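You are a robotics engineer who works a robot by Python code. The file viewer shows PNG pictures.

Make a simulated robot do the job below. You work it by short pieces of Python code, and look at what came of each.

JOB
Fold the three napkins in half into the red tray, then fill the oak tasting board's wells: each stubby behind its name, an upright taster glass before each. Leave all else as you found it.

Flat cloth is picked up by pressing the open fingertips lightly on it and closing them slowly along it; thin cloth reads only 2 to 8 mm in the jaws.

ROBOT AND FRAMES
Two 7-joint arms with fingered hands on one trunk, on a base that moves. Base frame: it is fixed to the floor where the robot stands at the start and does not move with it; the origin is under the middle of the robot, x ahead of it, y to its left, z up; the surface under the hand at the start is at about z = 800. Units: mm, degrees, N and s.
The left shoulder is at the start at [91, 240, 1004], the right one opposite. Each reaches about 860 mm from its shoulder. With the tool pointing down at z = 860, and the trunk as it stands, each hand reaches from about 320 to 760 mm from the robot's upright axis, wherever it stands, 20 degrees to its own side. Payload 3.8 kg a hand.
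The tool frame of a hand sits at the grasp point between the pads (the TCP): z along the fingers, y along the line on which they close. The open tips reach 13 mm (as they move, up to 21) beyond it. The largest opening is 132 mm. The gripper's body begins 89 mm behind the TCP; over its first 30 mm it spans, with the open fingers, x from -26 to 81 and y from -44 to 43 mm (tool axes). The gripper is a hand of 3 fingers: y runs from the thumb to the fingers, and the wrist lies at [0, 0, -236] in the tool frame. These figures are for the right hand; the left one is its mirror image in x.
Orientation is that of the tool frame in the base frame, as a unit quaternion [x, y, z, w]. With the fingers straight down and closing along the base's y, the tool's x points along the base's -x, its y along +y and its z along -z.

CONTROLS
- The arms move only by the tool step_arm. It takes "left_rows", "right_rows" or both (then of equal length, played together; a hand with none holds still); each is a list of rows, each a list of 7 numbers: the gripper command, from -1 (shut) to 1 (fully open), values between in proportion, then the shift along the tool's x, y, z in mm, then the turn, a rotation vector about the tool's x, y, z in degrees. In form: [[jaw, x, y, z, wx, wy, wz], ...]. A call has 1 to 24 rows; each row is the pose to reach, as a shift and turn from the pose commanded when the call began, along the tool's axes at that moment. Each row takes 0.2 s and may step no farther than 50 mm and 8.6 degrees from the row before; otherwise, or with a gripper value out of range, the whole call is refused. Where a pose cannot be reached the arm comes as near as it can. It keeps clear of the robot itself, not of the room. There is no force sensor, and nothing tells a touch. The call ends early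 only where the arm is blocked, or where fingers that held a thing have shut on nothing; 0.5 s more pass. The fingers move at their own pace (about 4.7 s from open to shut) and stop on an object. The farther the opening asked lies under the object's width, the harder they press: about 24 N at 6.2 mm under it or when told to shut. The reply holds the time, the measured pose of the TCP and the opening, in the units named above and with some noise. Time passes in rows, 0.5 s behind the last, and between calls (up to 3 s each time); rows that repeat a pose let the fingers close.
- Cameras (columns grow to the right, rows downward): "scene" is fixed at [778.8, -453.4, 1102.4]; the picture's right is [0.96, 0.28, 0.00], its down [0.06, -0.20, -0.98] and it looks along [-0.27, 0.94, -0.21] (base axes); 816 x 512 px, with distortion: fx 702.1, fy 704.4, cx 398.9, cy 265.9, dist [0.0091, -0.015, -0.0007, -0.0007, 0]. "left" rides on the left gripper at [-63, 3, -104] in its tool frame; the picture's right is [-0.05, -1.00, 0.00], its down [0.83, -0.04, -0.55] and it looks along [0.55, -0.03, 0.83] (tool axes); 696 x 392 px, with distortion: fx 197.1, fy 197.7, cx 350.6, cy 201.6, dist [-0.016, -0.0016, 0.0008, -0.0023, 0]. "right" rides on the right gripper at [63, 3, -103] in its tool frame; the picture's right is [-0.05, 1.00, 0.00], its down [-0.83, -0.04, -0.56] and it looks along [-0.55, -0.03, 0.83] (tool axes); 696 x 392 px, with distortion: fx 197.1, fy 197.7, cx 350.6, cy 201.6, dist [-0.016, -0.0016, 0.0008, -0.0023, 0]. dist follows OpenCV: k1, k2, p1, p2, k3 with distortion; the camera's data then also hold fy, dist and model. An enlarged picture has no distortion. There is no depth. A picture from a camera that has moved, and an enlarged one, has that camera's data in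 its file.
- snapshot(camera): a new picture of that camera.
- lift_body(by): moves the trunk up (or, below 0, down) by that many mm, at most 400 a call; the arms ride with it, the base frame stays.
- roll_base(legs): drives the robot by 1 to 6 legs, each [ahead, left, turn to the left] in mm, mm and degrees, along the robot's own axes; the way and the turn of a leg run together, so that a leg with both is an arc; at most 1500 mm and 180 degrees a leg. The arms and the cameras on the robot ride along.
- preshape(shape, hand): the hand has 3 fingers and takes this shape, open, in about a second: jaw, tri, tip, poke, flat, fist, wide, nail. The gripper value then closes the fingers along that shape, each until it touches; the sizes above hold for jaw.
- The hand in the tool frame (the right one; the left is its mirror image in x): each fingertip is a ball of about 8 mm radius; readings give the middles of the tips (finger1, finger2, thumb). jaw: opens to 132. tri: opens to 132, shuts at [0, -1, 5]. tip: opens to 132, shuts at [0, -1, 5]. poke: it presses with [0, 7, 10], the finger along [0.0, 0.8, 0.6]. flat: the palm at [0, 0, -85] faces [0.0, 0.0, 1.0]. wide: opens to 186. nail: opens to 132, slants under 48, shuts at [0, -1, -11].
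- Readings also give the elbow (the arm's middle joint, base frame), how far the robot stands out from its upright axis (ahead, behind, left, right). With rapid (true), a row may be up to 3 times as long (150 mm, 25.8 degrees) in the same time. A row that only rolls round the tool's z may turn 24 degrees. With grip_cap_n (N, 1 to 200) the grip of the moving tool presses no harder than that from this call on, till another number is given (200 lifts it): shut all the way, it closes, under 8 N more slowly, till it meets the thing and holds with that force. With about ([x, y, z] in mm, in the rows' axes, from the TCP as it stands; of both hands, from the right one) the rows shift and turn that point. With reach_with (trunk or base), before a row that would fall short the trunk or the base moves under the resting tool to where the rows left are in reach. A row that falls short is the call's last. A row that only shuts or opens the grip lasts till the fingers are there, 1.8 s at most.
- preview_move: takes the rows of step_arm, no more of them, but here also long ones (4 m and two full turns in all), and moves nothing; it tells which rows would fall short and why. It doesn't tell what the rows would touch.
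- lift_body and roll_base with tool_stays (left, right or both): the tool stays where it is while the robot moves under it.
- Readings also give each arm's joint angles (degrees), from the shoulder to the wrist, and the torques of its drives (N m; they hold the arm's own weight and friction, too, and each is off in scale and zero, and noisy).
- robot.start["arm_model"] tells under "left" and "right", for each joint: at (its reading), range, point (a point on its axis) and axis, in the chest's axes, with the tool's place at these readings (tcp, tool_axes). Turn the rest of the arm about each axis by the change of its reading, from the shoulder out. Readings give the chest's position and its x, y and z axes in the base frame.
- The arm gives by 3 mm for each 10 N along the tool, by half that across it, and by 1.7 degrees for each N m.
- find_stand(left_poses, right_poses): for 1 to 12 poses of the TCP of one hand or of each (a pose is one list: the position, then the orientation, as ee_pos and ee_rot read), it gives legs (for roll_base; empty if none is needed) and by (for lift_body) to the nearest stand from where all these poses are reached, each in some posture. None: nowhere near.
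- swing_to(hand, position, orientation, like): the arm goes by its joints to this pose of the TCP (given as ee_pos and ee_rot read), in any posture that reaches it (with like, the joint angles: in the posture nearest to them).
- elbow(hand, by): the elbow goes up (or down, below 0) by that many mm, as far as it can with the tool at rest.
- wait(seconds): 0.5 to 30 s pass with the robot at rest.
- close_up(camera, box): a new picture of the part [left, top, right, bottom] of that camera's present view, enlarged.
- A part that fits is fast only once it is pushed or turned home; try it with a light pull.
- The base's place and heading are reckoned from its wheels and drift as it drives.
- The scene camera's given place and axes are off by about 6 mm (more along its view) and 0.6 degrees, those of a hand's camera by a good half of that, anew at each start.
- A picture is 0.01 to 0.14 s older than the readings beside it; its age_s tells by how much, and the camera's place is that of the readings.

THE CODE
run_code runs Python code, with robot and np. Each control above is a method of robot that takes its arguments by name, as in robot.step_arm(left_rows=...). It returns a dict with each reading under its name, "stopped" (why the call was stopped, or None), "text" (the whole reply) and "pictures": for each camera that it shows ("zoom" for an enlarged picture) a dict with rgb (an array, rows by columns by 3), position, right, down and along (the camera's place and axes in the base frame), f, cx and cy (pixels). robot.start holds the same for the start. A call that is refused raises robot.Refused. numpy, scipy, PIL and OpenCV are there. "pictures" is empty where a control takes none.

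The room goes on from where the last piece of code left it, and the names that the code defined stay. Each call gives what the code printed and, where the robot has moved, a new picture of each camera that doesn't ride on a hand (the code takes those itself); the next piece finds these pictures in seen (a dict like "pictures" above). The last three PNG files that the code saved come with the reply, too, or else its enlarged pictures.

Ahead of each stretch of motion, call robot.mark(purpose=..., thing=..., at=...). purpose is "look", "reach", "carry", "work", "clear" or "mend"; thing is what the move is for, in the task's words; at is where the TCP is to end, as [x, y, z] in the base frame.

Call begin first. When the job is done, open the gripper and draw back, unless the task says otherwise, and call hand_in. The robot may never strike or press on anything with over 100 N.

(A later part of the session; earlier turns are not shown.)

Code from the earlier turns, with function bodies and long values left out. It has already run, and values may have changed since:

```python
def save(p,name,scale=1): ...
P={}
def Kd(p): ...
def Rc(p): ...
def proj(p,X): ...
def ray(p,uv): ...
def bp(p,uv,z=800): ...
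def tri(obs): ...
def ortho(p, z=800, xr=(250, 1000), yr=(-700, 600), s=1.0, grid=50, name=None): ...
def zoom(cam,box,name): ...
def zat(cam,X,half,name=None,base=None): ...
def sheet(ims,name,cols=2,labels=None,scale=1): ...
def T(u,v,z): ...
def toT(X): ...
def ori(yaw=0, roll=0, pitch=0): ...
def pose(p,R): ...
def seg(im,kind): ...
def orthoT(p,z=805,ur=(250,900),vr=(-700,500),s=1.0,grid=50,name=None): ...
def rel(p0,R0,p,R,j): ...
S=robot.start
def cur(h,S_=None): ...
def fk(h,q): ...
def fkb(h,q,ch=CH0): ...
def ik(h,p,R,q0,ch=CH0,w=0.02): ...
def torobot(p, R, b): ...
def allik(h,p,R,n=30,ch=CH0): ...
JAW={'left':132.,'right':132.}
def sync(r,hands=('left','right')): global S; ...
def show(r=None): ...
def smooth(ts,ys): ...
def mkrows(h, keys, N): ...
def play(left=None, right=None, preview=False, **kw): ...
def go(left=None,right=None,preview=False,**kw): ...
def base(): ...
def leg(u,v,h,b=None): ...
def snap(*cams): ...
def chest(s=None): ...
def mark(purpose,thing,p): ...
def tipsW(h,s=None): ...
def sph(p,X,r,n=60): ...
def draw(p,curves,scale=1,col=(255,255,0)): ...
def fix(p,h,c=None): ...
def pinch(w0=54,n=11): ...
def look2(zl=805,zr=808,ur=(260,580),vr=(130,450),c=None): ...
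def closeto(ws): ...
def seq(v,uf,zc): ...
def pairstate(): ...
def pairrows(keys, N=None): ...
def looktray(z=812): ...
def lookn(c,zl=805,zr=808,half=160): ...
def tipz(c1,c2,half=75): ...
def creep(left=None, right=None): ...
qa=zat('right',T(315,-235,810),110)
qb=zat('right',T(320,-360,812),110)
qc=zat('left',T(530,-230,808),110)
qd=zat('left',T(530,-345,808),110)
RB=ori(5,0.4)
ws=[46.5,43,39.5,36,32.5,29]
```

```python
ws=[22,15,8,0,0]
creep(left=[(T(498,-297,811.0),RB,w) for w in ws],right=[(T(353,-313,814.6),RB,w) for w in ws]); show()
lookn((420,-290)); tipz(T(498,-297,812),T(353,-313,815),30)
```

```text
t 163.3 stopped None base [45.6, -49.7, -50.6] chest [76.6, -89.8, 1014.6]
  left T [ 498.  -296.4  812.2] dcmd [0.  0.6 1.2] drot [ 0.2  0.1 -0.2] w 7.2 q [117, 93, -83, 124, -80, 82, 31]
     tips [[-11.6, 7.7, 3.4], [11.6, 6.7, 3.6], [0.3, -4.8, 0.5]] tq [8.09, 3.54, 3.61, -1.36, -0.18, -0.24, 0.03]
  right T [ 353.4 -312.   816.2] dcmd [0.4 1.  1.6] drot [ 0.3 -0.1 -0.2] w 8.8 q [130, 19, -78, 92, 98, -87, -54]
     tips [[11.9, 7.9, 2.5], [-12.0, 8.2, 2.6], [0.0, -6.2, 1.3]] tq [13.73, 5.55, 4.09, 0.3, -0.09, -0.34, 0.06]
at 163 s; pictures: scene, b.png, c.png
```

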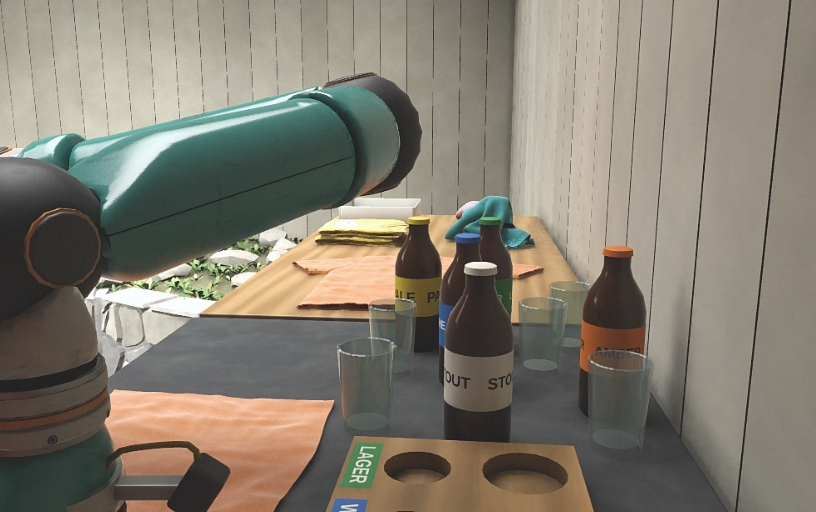

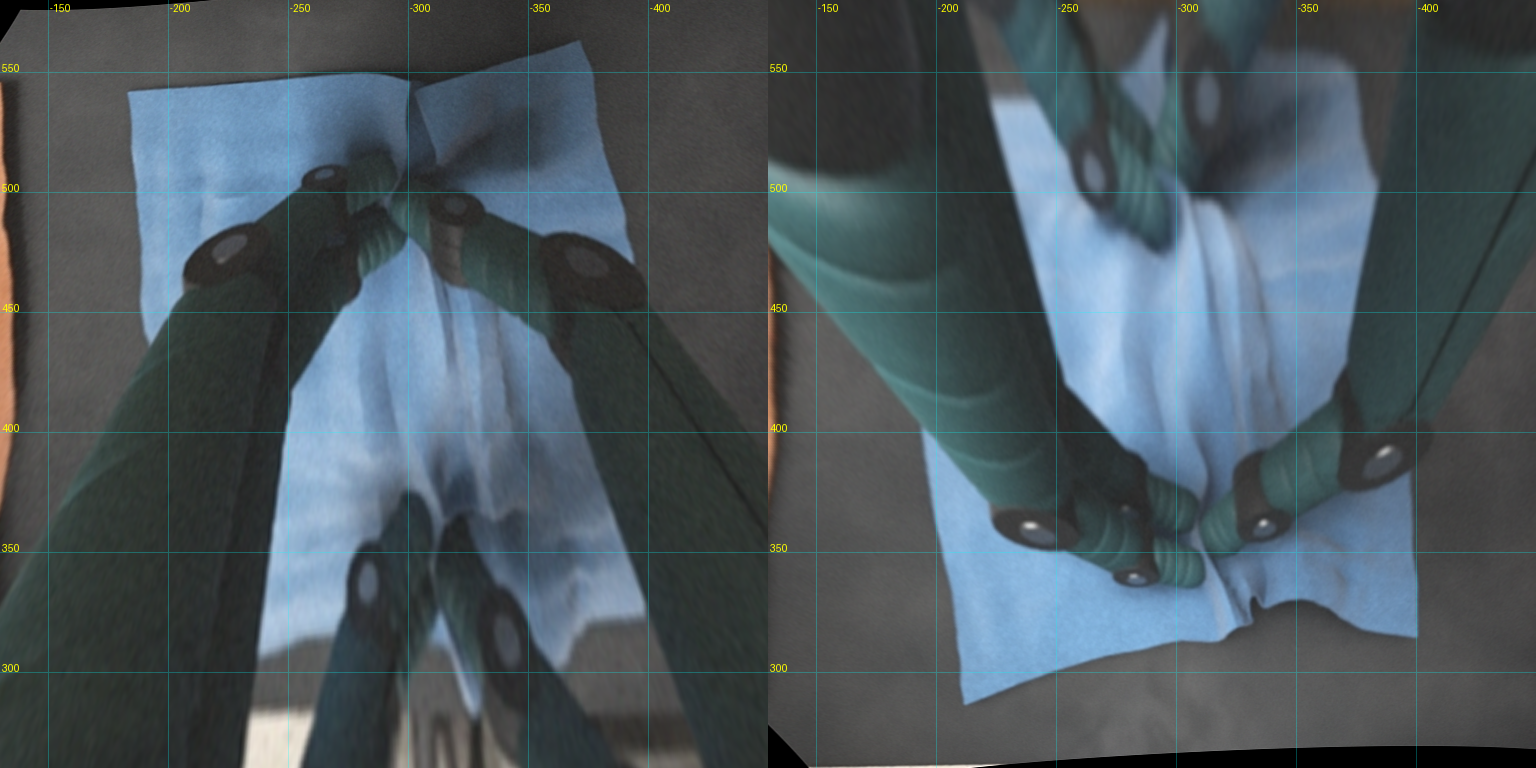

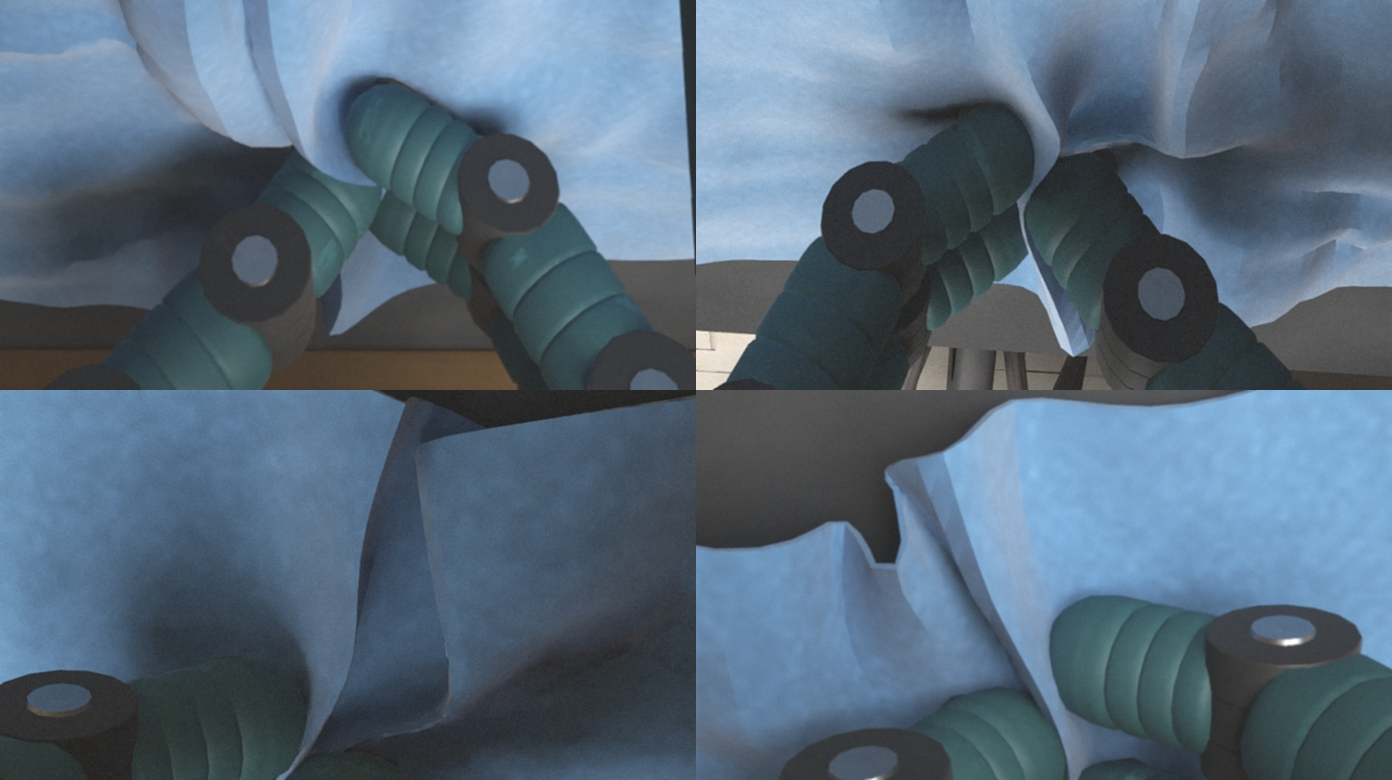

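```python
mark('carry','blue napkin',T(495,-380,990))
print(np.round(pairstate(),1))
L,Rr=pairrows([(9,(424,-306,890,5,0,149,3.8,0),0),(18,(420,-380,990,2,-5,151,3.8,0),0)])
play(L,Rr); show()
snap('left','right'); sheet([P['left']['rgb'],P['right']['rgb']],'a.png',1,scale=1.6)
sheet([zat('left',T(520,-385,930),90)['rgb'],zat('right',T(320,-385,930),90)['rgb']],'b.png',2)
```

```text
[ 4.255e+02 -3.050e+02  8.128e+02  6.300e+00  4.000e-01  1.459e+02
  3.600e+00 -1.300e+00]
t 167.4 stopped None base [45.6, -49.7, -50.6] chest [76.9, -90.1, 1014.7]
  left T [ 495.7 -377.4  987.6] dcmd [ 0.3  0.  -0.5] drot [-0.1  0.   0. ] w 6.5 q [134, 82, -74, 102, -70, 101, 25]
     tips [[-11.6, 7.7, 3.4], [11.6, 6.7, 3.6], [0.3, -4.8, 0.5]] tq [11.91, 2.85, 4.6, -3.75, -0.64, 0.21, -0.06]
  right T [ 345.2 -382.8  991.4] dcmd [ 0.6 -0.2 -0.5] drot [ 0.1 -0.2  0.2] w 7.5 q [144, 26, -70, 80, 107, -103, -64]
     tips [[11.8, 7.2, 3.5], [-12.5, 8.6, 4.6], [0.0, -6.2, 1.3]] tq [15.65, 5.87, 4.76, -1.05, 0.15, -0.63, -0.01]
at 168 s; pictures: scene, a.png, b.png
```

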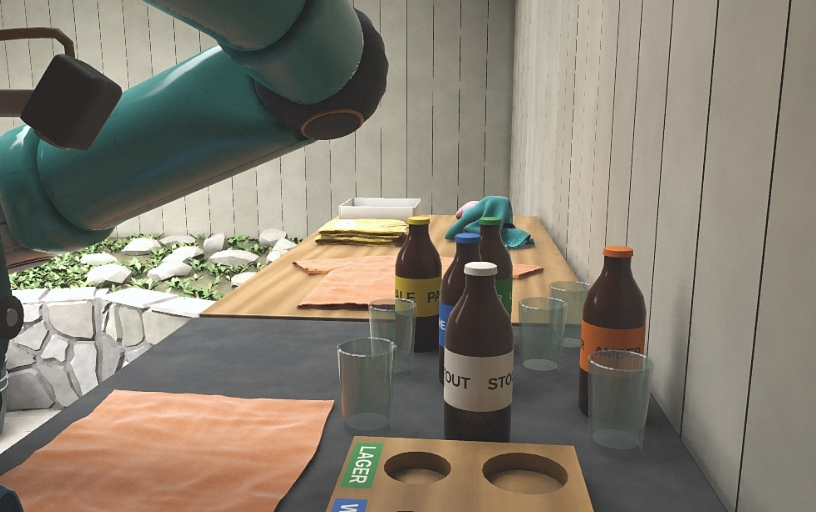

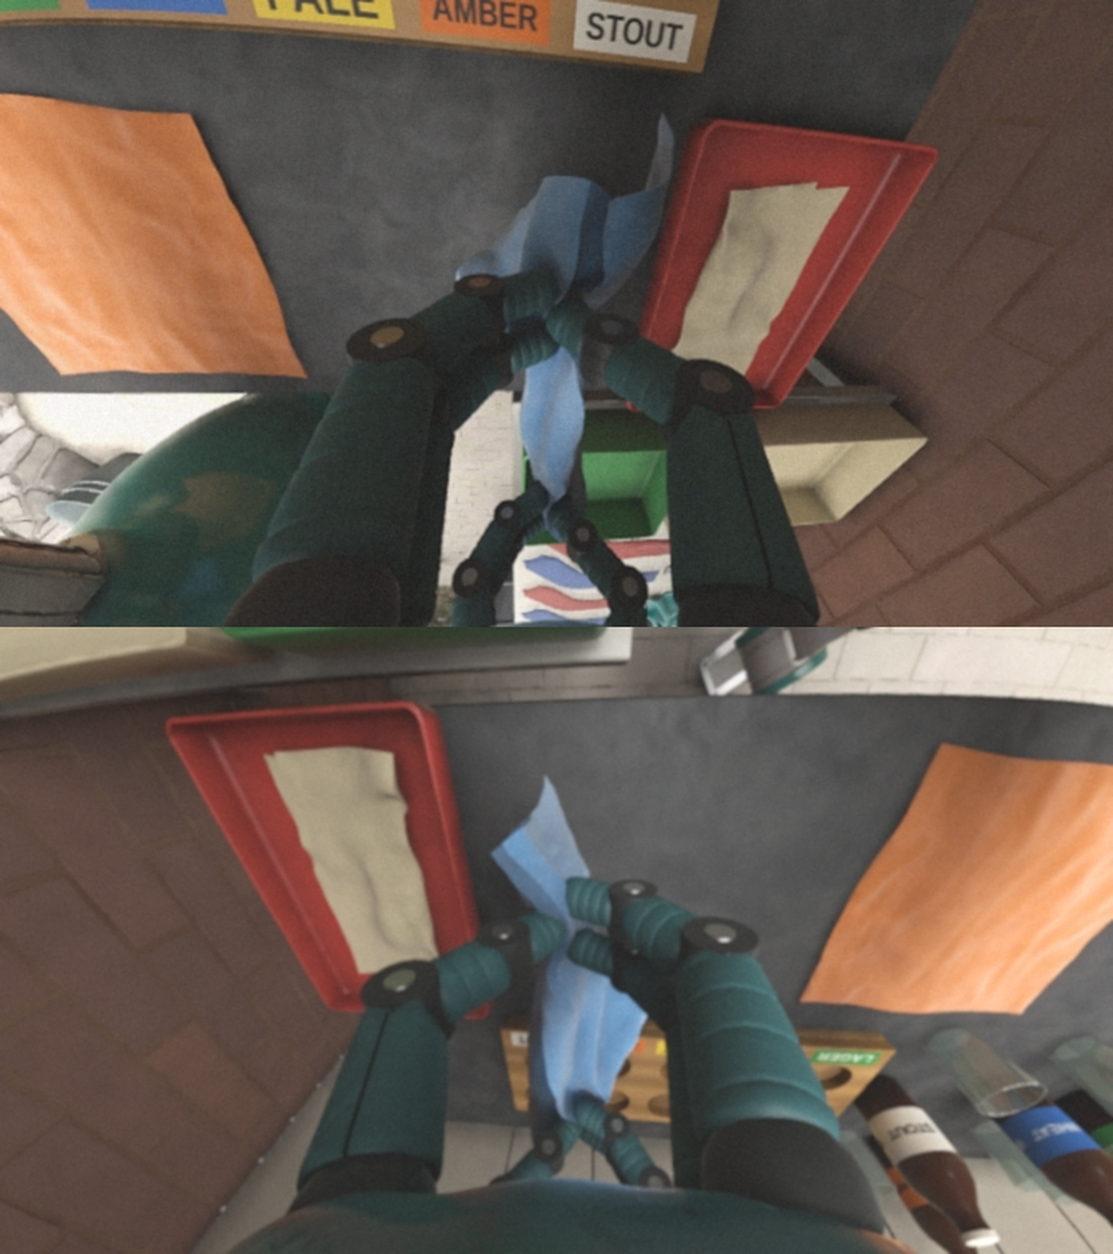

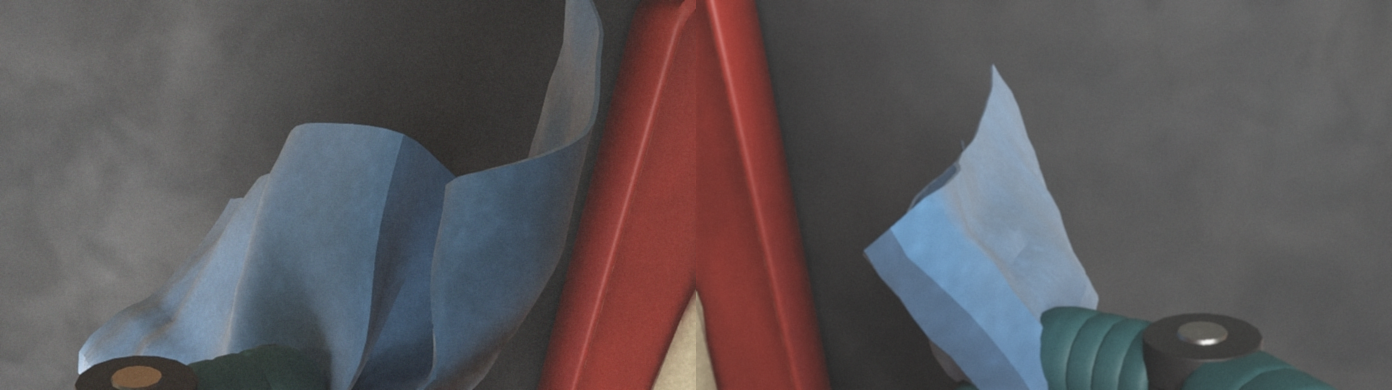

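```python
print(pairstate()); print(base())
```

```text
[ 4.20000000e+02 -3.80000000e+02  9.90000000e+02  2.00000000e+00
 -5.00000000e+00  1.51000000e+02  3.80000000e+00  2.04281037e-14]
[ 36.67301258 -56.60865789 -60.2       ]
at 168 s; pictures: none, as the robot has not moved
```

```python
snap('scene','left','right'); show()
sheet([P['left']['rgb'],P['right']['rgb']],'a.png',1,scale=1.6)
save(P['scene'],'s.png',1.6)
sheet([orthoT(fix(P[h],h),815+dz,(240,600),(-720,-460),s=2.4,grid=50) for h,dz in(('left',0),('right',3))],'b.png',2)
```

```text
t 167.4 stopped None base [45.6, -49.7, -50.6] chest [76.9, -90.1, 1014.7]
  left T [ 495.7 -377.4  987.6] dcmd [ 0.3  0.  -0.5] drot [-0.1  0.   0. ] w 6.5 q [134, 82, -74, 102, -70, 101, 25]
     tips [[-11.6, 7.7, 3.4], [11.6, 6.7, 3.6], [0.3, -4.8, 0.5]] tq [11.91, 2.85, 4.6, -3.75, -0.64, 0.21, -0.06]
  right T [ 345.2 -382.8  991.4] dcmd [ 0.6 -0.2 -0.5] drot [ 0.1 -0.2  0.2] w 7.5 q [144, 26, -70, 80, 107, -103, -64]
     tips [[11.8, 7.2, 3.5], [-12.5, 8.6, 4.6], [0.0, -6.2, 1.3]] tq [15.65, 5.87, 4.76, -1.05, 0.15, -0.63, -0.01]
at 168 s; pictures: a.png, s.png, b.png
```

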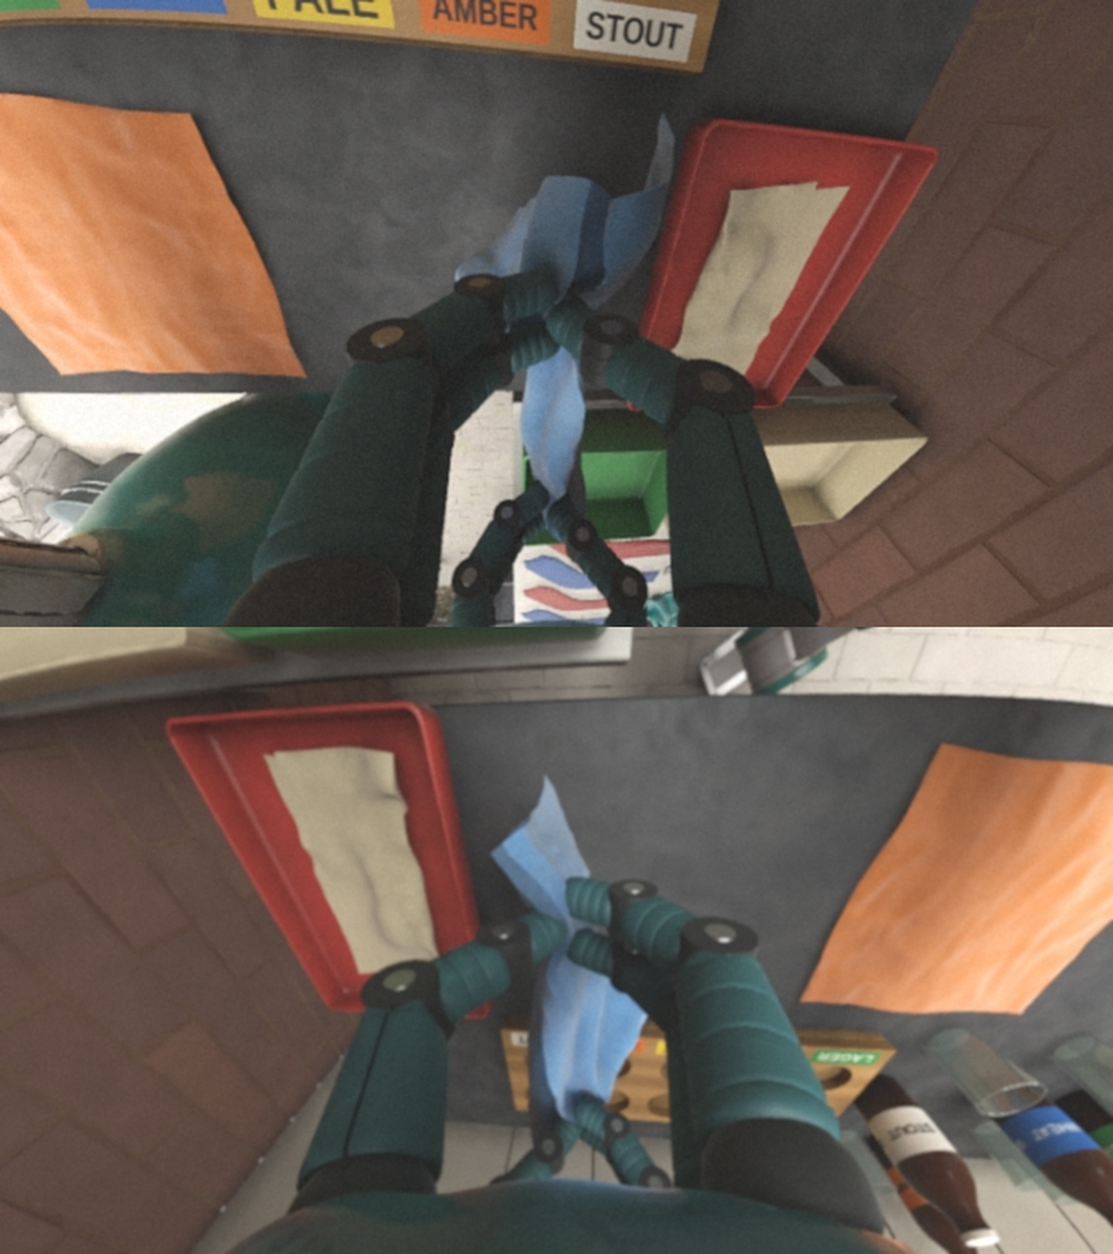

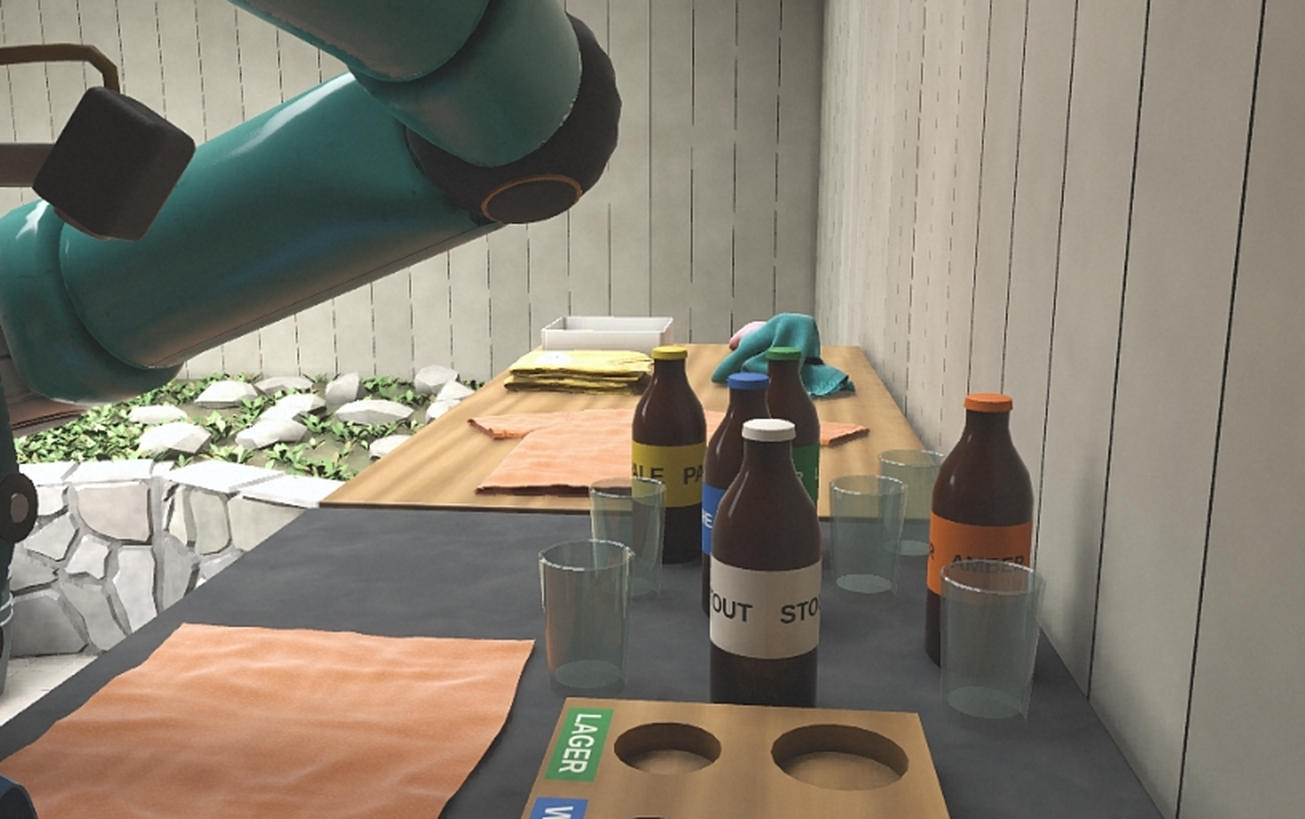

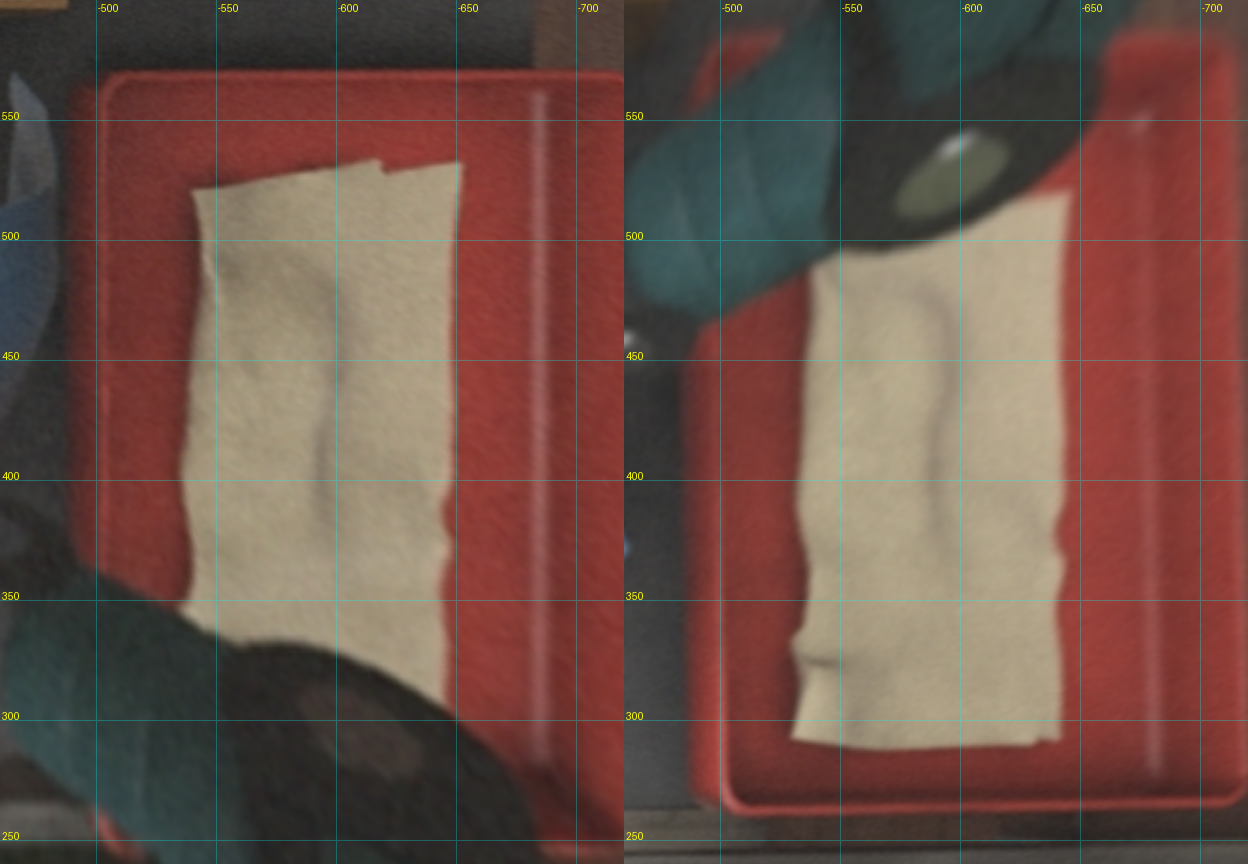

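```python
a=zoom('left',(250,50,450,250),'bl1'); b=zoom('right',(280,70,480,330),'br1')
```

```text
bl1 (390, 696, 3) {'position': array([ 611. , -265.1, 1091.8]), 'right': array([ 0.252, -0.964,  0.088]), 'down': array([-0.814, -0.162,  0.557]), 'along': array([-0.523, -0.212, -0.826]), 'f': np.float64(378.6), 'cx': np.float64(347.8), 'cy': np.float64(296.1), 'age_s': np.float64(0.05)}
br1 (390, 696, 3) {'position': array([ 338.9, -321.3, 1094.1]), 'right': array([-0.154,  0.984, -0.086]), 'down': array([0.81 , 0.176, 0.56 ]), 'along': array([ 0.566,  0.016, -0.824]), 'f': np.float64(290.6), 'cx': np.float64(302.6), 'cy': np.float64(197.5), 'age_s': np.float64(0.023)}
at 168 s; pictures: bl1.png, br1.png
```

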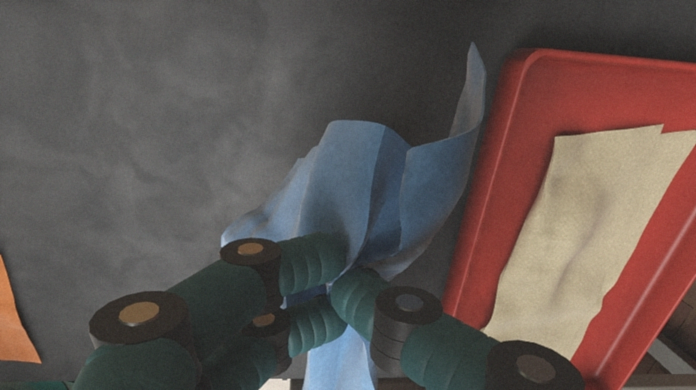

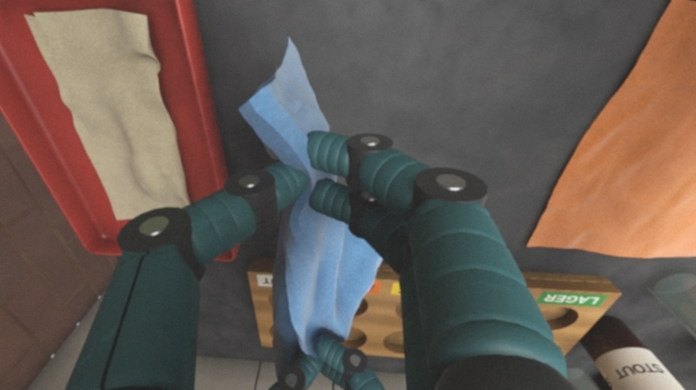

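```python
A=fix(P['left'],'left'); B=fix(P['right'],'right')
def z2p(z,p,uv):
    v=ray(z,uv)[0]; return proj(p,z['position']+v*200)[0]
X,res=tri([(A,z2p(a,P['left'],(222,242))),(B,z2p(b,P['right'],(384,258)))]); print('finger side corner',toT(X),res)
for nm,z,p,pp,uv in [('thumb corner',a,P['left'],A,(472,41)),('ridge end',a,P['left'],A,(357,121)),('near corner',b,P['right'],B,(290,37)),('near ridge end',b,P['right'],B,(242,107))]:
    q=z2p(z,p,uv)
    print(nm,[np.round(toT(bp(pp,q,zz)[0] if np.ndim(bp(pp,q,zz))>1 else bp(pp,q,zz))).tolist() for zz in (860,880,900,920,950,980)])
```

```text
finger side corner [ 473.25097644 -321.52011014  907.13633011] [np.float64(2.643382378916403), np.float64(2.6433823789163444)]
thumb corner [[569.0, -449.0, 860.0], [568.0, -442.0, 880.0], [567.0, -434.0, 900.0], [567.0, -427.0, 920.0], [566.0, -416.0, 950.0], [565.0, -405.0, 980.0]]
ridge end [[527.0, -394.0, 860.0], [530.0, -391.0, 880.0], [533.0, -389.0, 900.0], [536.0, -386.0, 920.0], [541.0, -382.0, 950.0], [545.0, -379.0, 980.0]]
near corner [[305.0, -403.0, 860.0], [303.0, -401.0, 880.0], [301.0, -398.0, 900.0], [300.0, -396.0, 920.0], [297.0, -392.0, 950.0], [294.0, -388.0, 980.0]]
near ridge end [[356.0, -445.0, 860.0], [350.0, -439.0, 880.0], [344.0, -433.0, 900.0], [338.0, -427.0, 920.0], [328.0, -418.0, 950.0], [319.0, -409.0, 980.0]]
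at 168 s; pictures: none, as the robot has not moved
```

```python
for ro in (0,-8,-14,-20):
    L,Rr=pairrows([(5,(416,-405,940,1,0,150,3.8),0),(10,(413,-490,918,1,2),0),(15,(412,-570,874,1,ro/2),0),(20,(412,-628,846,1,ro),0),(24,(412,-650,834,1,ro),0)])
    print(ro); play(L,Rr,preview=True)
```

```text
0
left hand would fall short: row 19, 20, 21, 22, 23, 24 (row 19: the arm is stretched; short by 6.0 mm and 0.0 degrees; no clear posture reaches the last pose from here; it does with the base 100.0 mm ahead and 0.0 to the left; it does with the tool turned by [-29.0, -5.0, 0.0] degrees about the base axes; with reach_with the robot looks for a place from which the rows are in reach)
left fingertips at the last pose, as now bent (base frame): [[599.0, -548.0, 829.0], [575.0, -555.0, 829.0], [589.0, -563.0, 832.0]]
right fingertips at the last pose, as now bent (base frame): [[428.0, -581.0, 832.0], [451.0, -575.0, 831.0], [442.0, -592.0, 834.0]]
-8
every row is in reach
left fingertips at the last pose, as now bent (base frame): [[599.0, -549.0, 828.0], [576.0, -555.0, 828.0], [589.0, -563.0, 832.0]]
right fingertips at the last pose, as now bent (base frame): [[428.0, -582.0, 831.0], [451.0, -576.0, 830.0], [442.0, -592.0, 835.0]]
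-14
every row is in reach
left fingertips at the last pose, as now bent (base frame): [[599.0, -549.0, 827.0], [576.0, -556.0, 827.0], [589.0, -563.0, 833.0]]
right fingertips at the last pose, as now bent (base frame): [[428.0, -582.0, 831.0], [451.0, -576.0, 829.0], [442.0, -592.0, 836.0]]
-20
every row is in reach
left fingertips at the last pose, as now bent (base frame): [[599.0, -550.0, 826.0], [576.0, -556.0, 827.0], [589.0, -563.0, 833.0]]
right fingertips at the last pose, as now bent (base frame): [[428.0, -583.0, 830.0], [451.0, -577.0, 829.0], [442.0, -592.0, 837.0]]
at 168 s; pictures: scene
```

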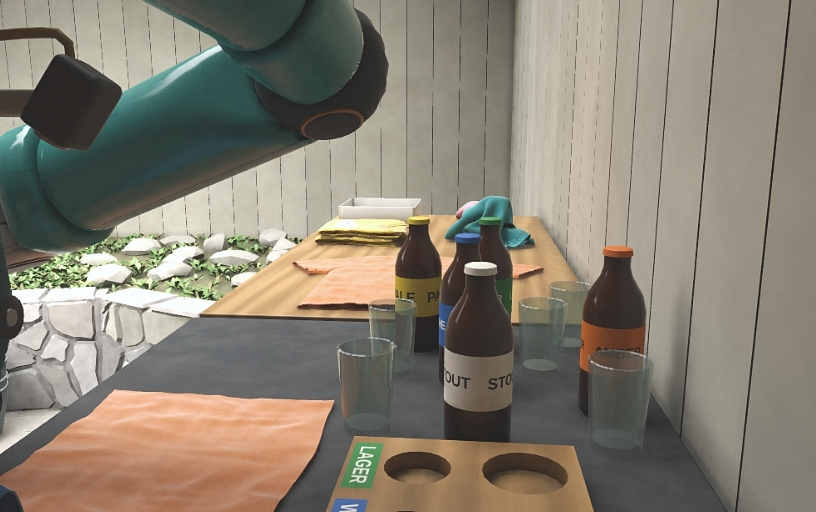

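```python
mark('carry','blue napkin',T(487,-650,834))
L,Rr=pairrows([(5,(416,-402,940,1,0,150,3.8),0),(10,(413,-485,918,1,2),0),(17,(412,-575,872,1,-4),0)])
r=creep(L,Rr); show(); print(S['right_elbow'],toT(S['right_elbow']))
looktray(830)
```

```text
t 172.0 stopped None base [45.6, -49.7, -50.6] chest [76.6, -90.1, 1015.3]
  left T [ 486.6 -574.   869.5] dcmd [-0.4 -0.3 -0.6] drot [ 0.1 -0.1 -0.1] w 6.5 q [127, 46, -82, 57, -80, 90, 10]
     tips [[-11.6, 7.7, 3.4], [11.6, 6.7, 3.6], [0.0, -5.0, 1.3]] tq [17.58, 6.96, 3.48, -1.56, -0.56, -0.03, 0.07]
  right T [ 337.4 -576.5  873.4] dcmd [ 0.4 -0.2 -0.5] drot [ 0.2 -0.1  0.1] w 7.5 q [130, 34, -78, 66, 96, -94, -91]
     tips [[11.8, 7.2, 3.5], [-12.5, 8.6, 4.6], [0.0, -6.2, 1.3]] tq [18.06, 5.81, 4.81, 0.2, -0.11, -0.31, 0.1]
[129.1, -521.0, 1082.1] [  40.40557135 -535.23378051 1082.1       ]
at 173 s; pictures: scene, a.png, b.png
```

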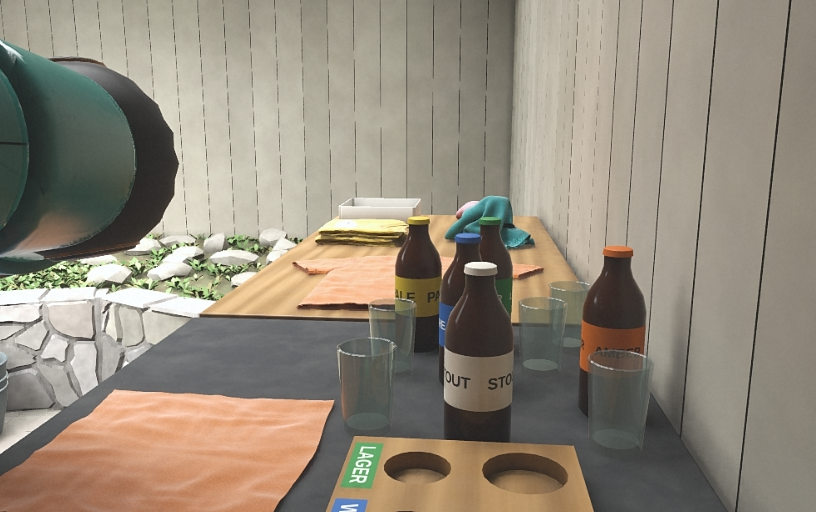

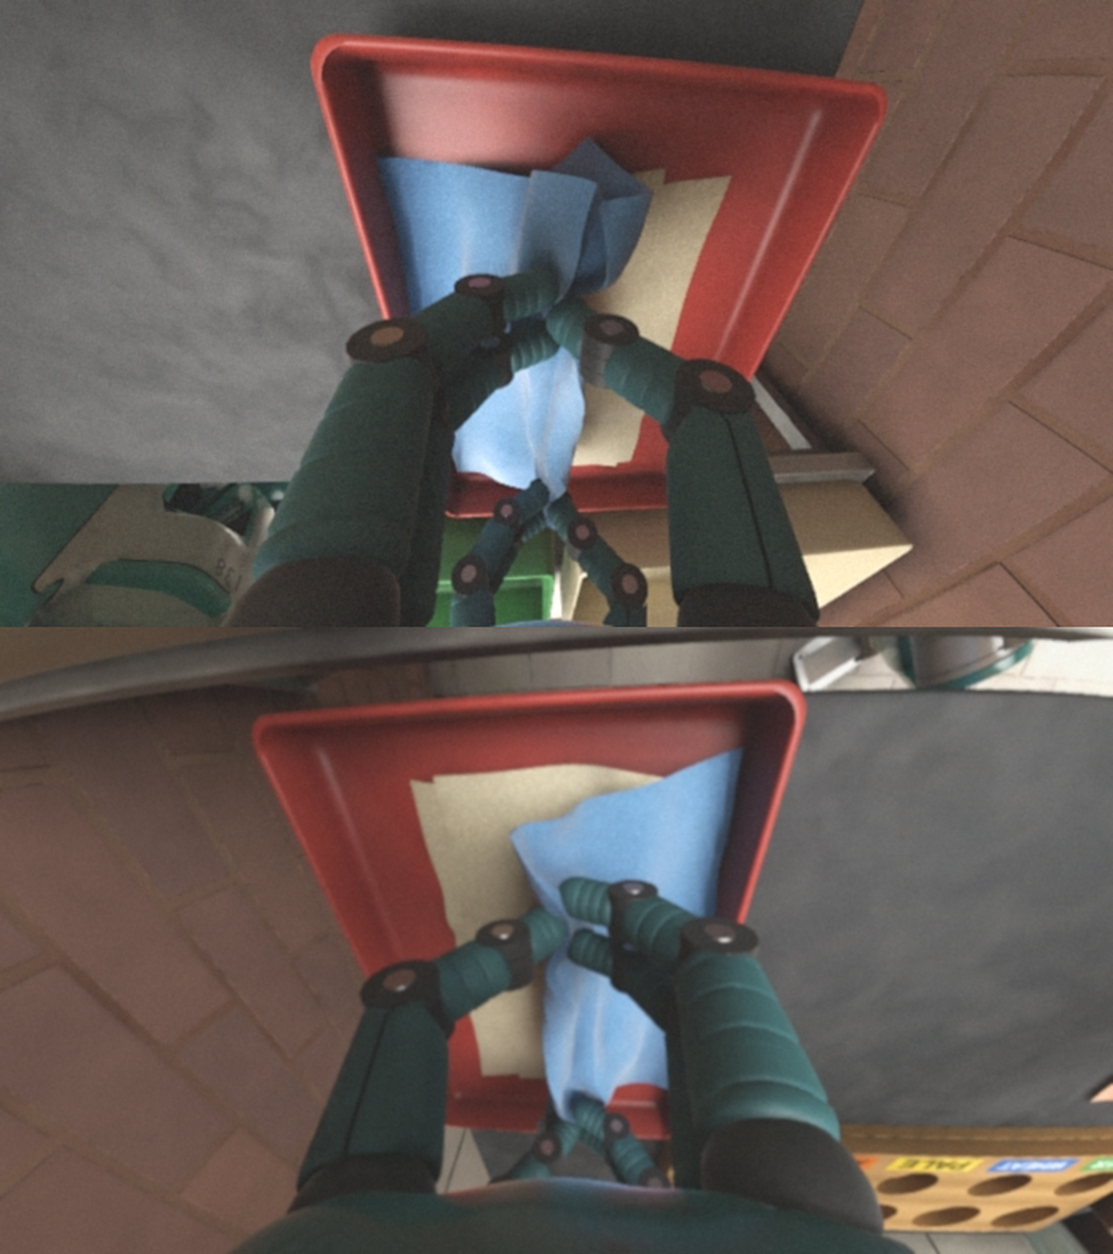

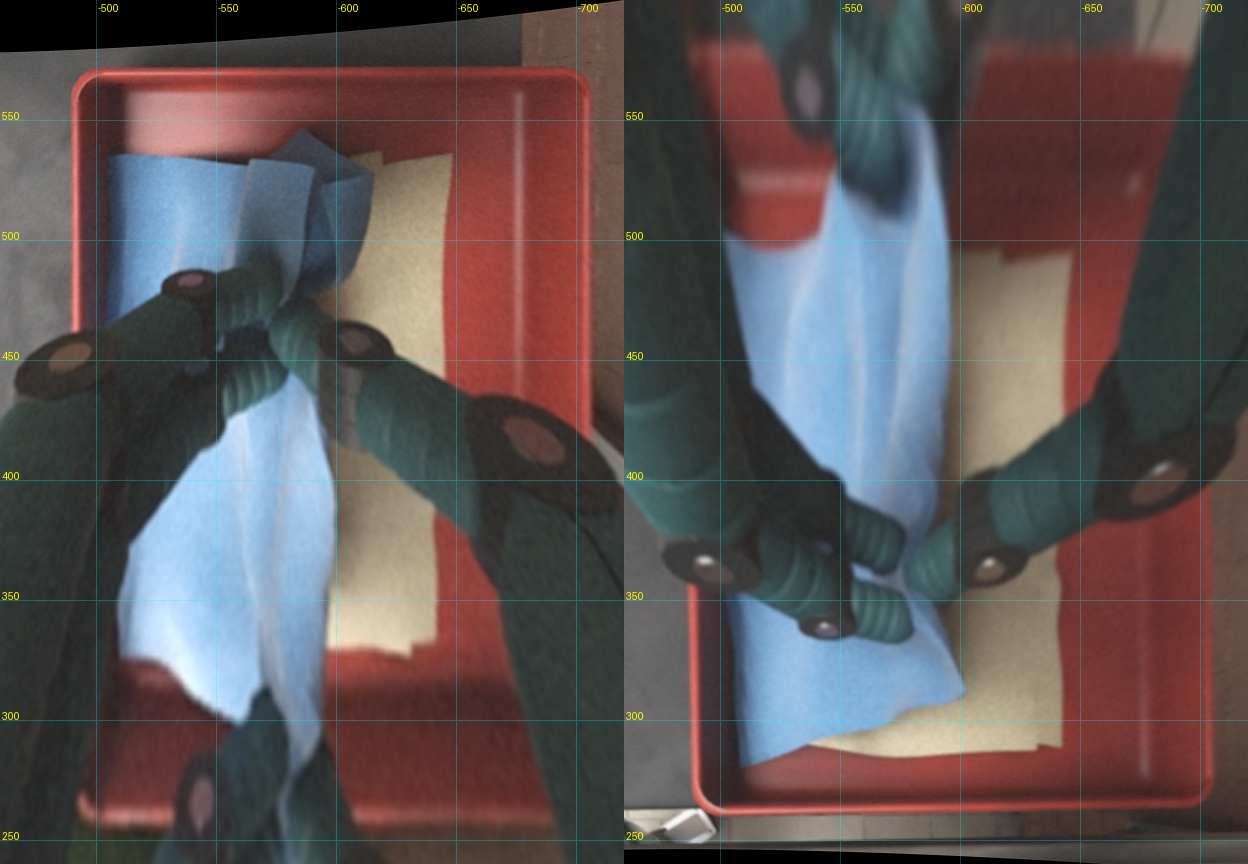

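```python
a=zoom('left',(290,70,450,200),'bl2'); b=zoom('right',(300,230,440,330),'br2')
save(a,'bl2.png',1.8); save(b,'br2.png',1.5)
```

```text
bl2 (390, 696, 3) {'position': array([ 635.7, -463.6,  974.2]), 'right': array([ 0.231, -0.971,  0.069]), 'down': array([-0.817, -0.155,  0.555]), 'along': array([-0.528, -0.184, -0.829]), 'f': np.float64(582.3), 'cx': np.float64(288.2), 'cy': np.float64(394.1), 'age_s': np.float64(0.043)}
br2 (390, 696, 3) {'position': array([ 364. , -514.2,  976.6]), 'right': array([-0.134,  0.989, -0.067]), 'down': array([0.816, 0.148, 0.559]), 'along': array([ 0.563,  0.021, -0.826]), 'f': np.float64(758.7), 'cx': np.float64(270.7), 'cy': np.float64(-108.9), 'age_s': np.float64(0.05)}
at 173 s; pictures: bl2.png, br2.png
```

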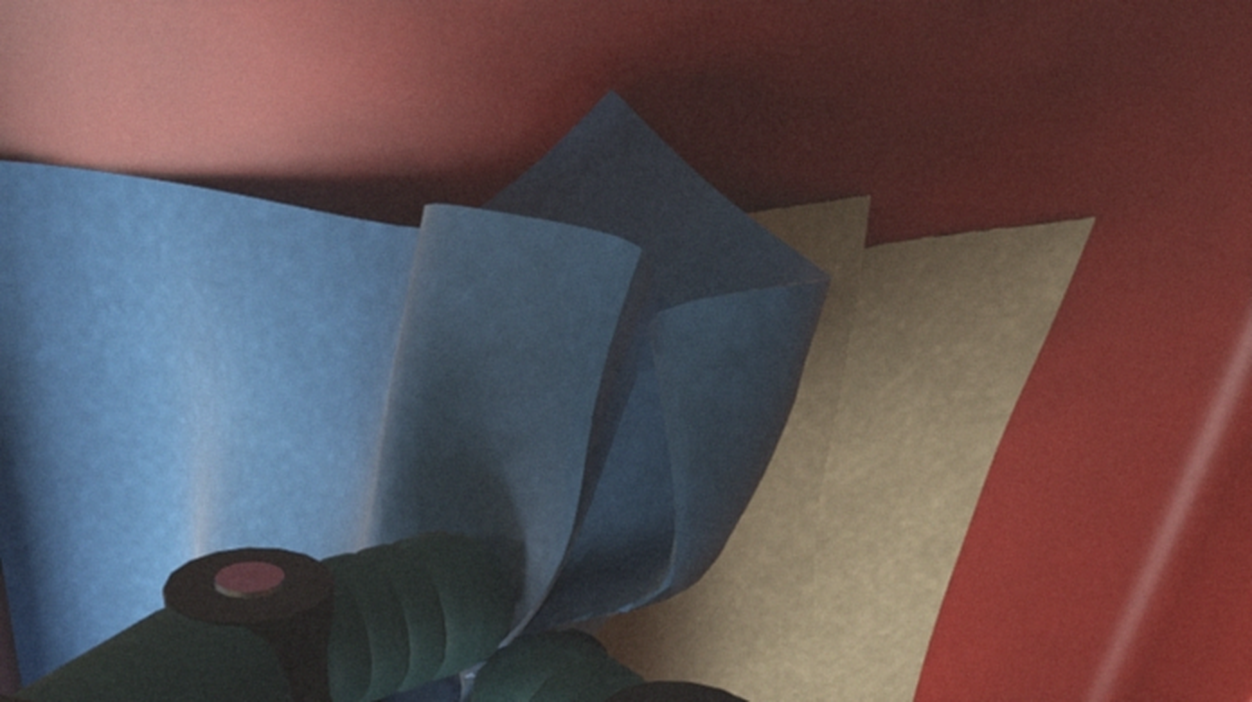

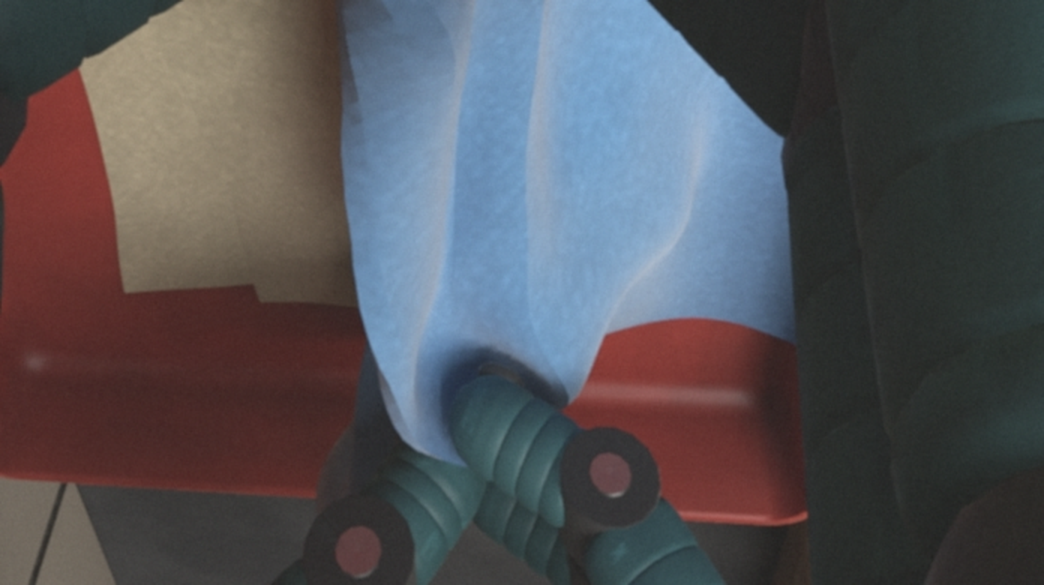

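```python
mark('carry','blue napkin',T(487,-655,828))
L,Rr=pairrows([(5,(412,-612,846,0,-7),0),(12,(412,-652,830,-2,-12),0)])
r=creep(L,Rr); show()
looktray(818)
```

```text
t 175.3 stopped None base [45.6, -49.7, -50.6] chest [76.7, -90.0, 1015.3]
  left T [ 487.  -654.1  827.7] dcmd [ 0.1  0.5 -0.4] drot [0.1 0.1 0.1] w 6.5 q [124, 31, -80, 29, -83, 80, -6]
     tips [[-11.6, 7.7, 3.4], [11.6, 6.7, 3.6], [-0.5, -5.2, 0.0]] tq [18.71, 7.88, 1.92, -1.35, -0.54, -0.24, 0.09]
  right T [ 337.6 -649.5  831.4] dcmd [ 0.6 -0.1 -0.5] drot [0.  0.2 0.2] w 7.2 q [126, 32, -82, 57, 87, -89, -95]
     tips [[11.8, 7.2, 3.5], [-12.5, 8.6, 4.6], [0.0, -6.2, 1.3]] tq [19.09, 6.39, 4.35, -0.02, -0.22, -0.43, 0.08]
at 175 s; pictures: scene, a.png, b.png
```

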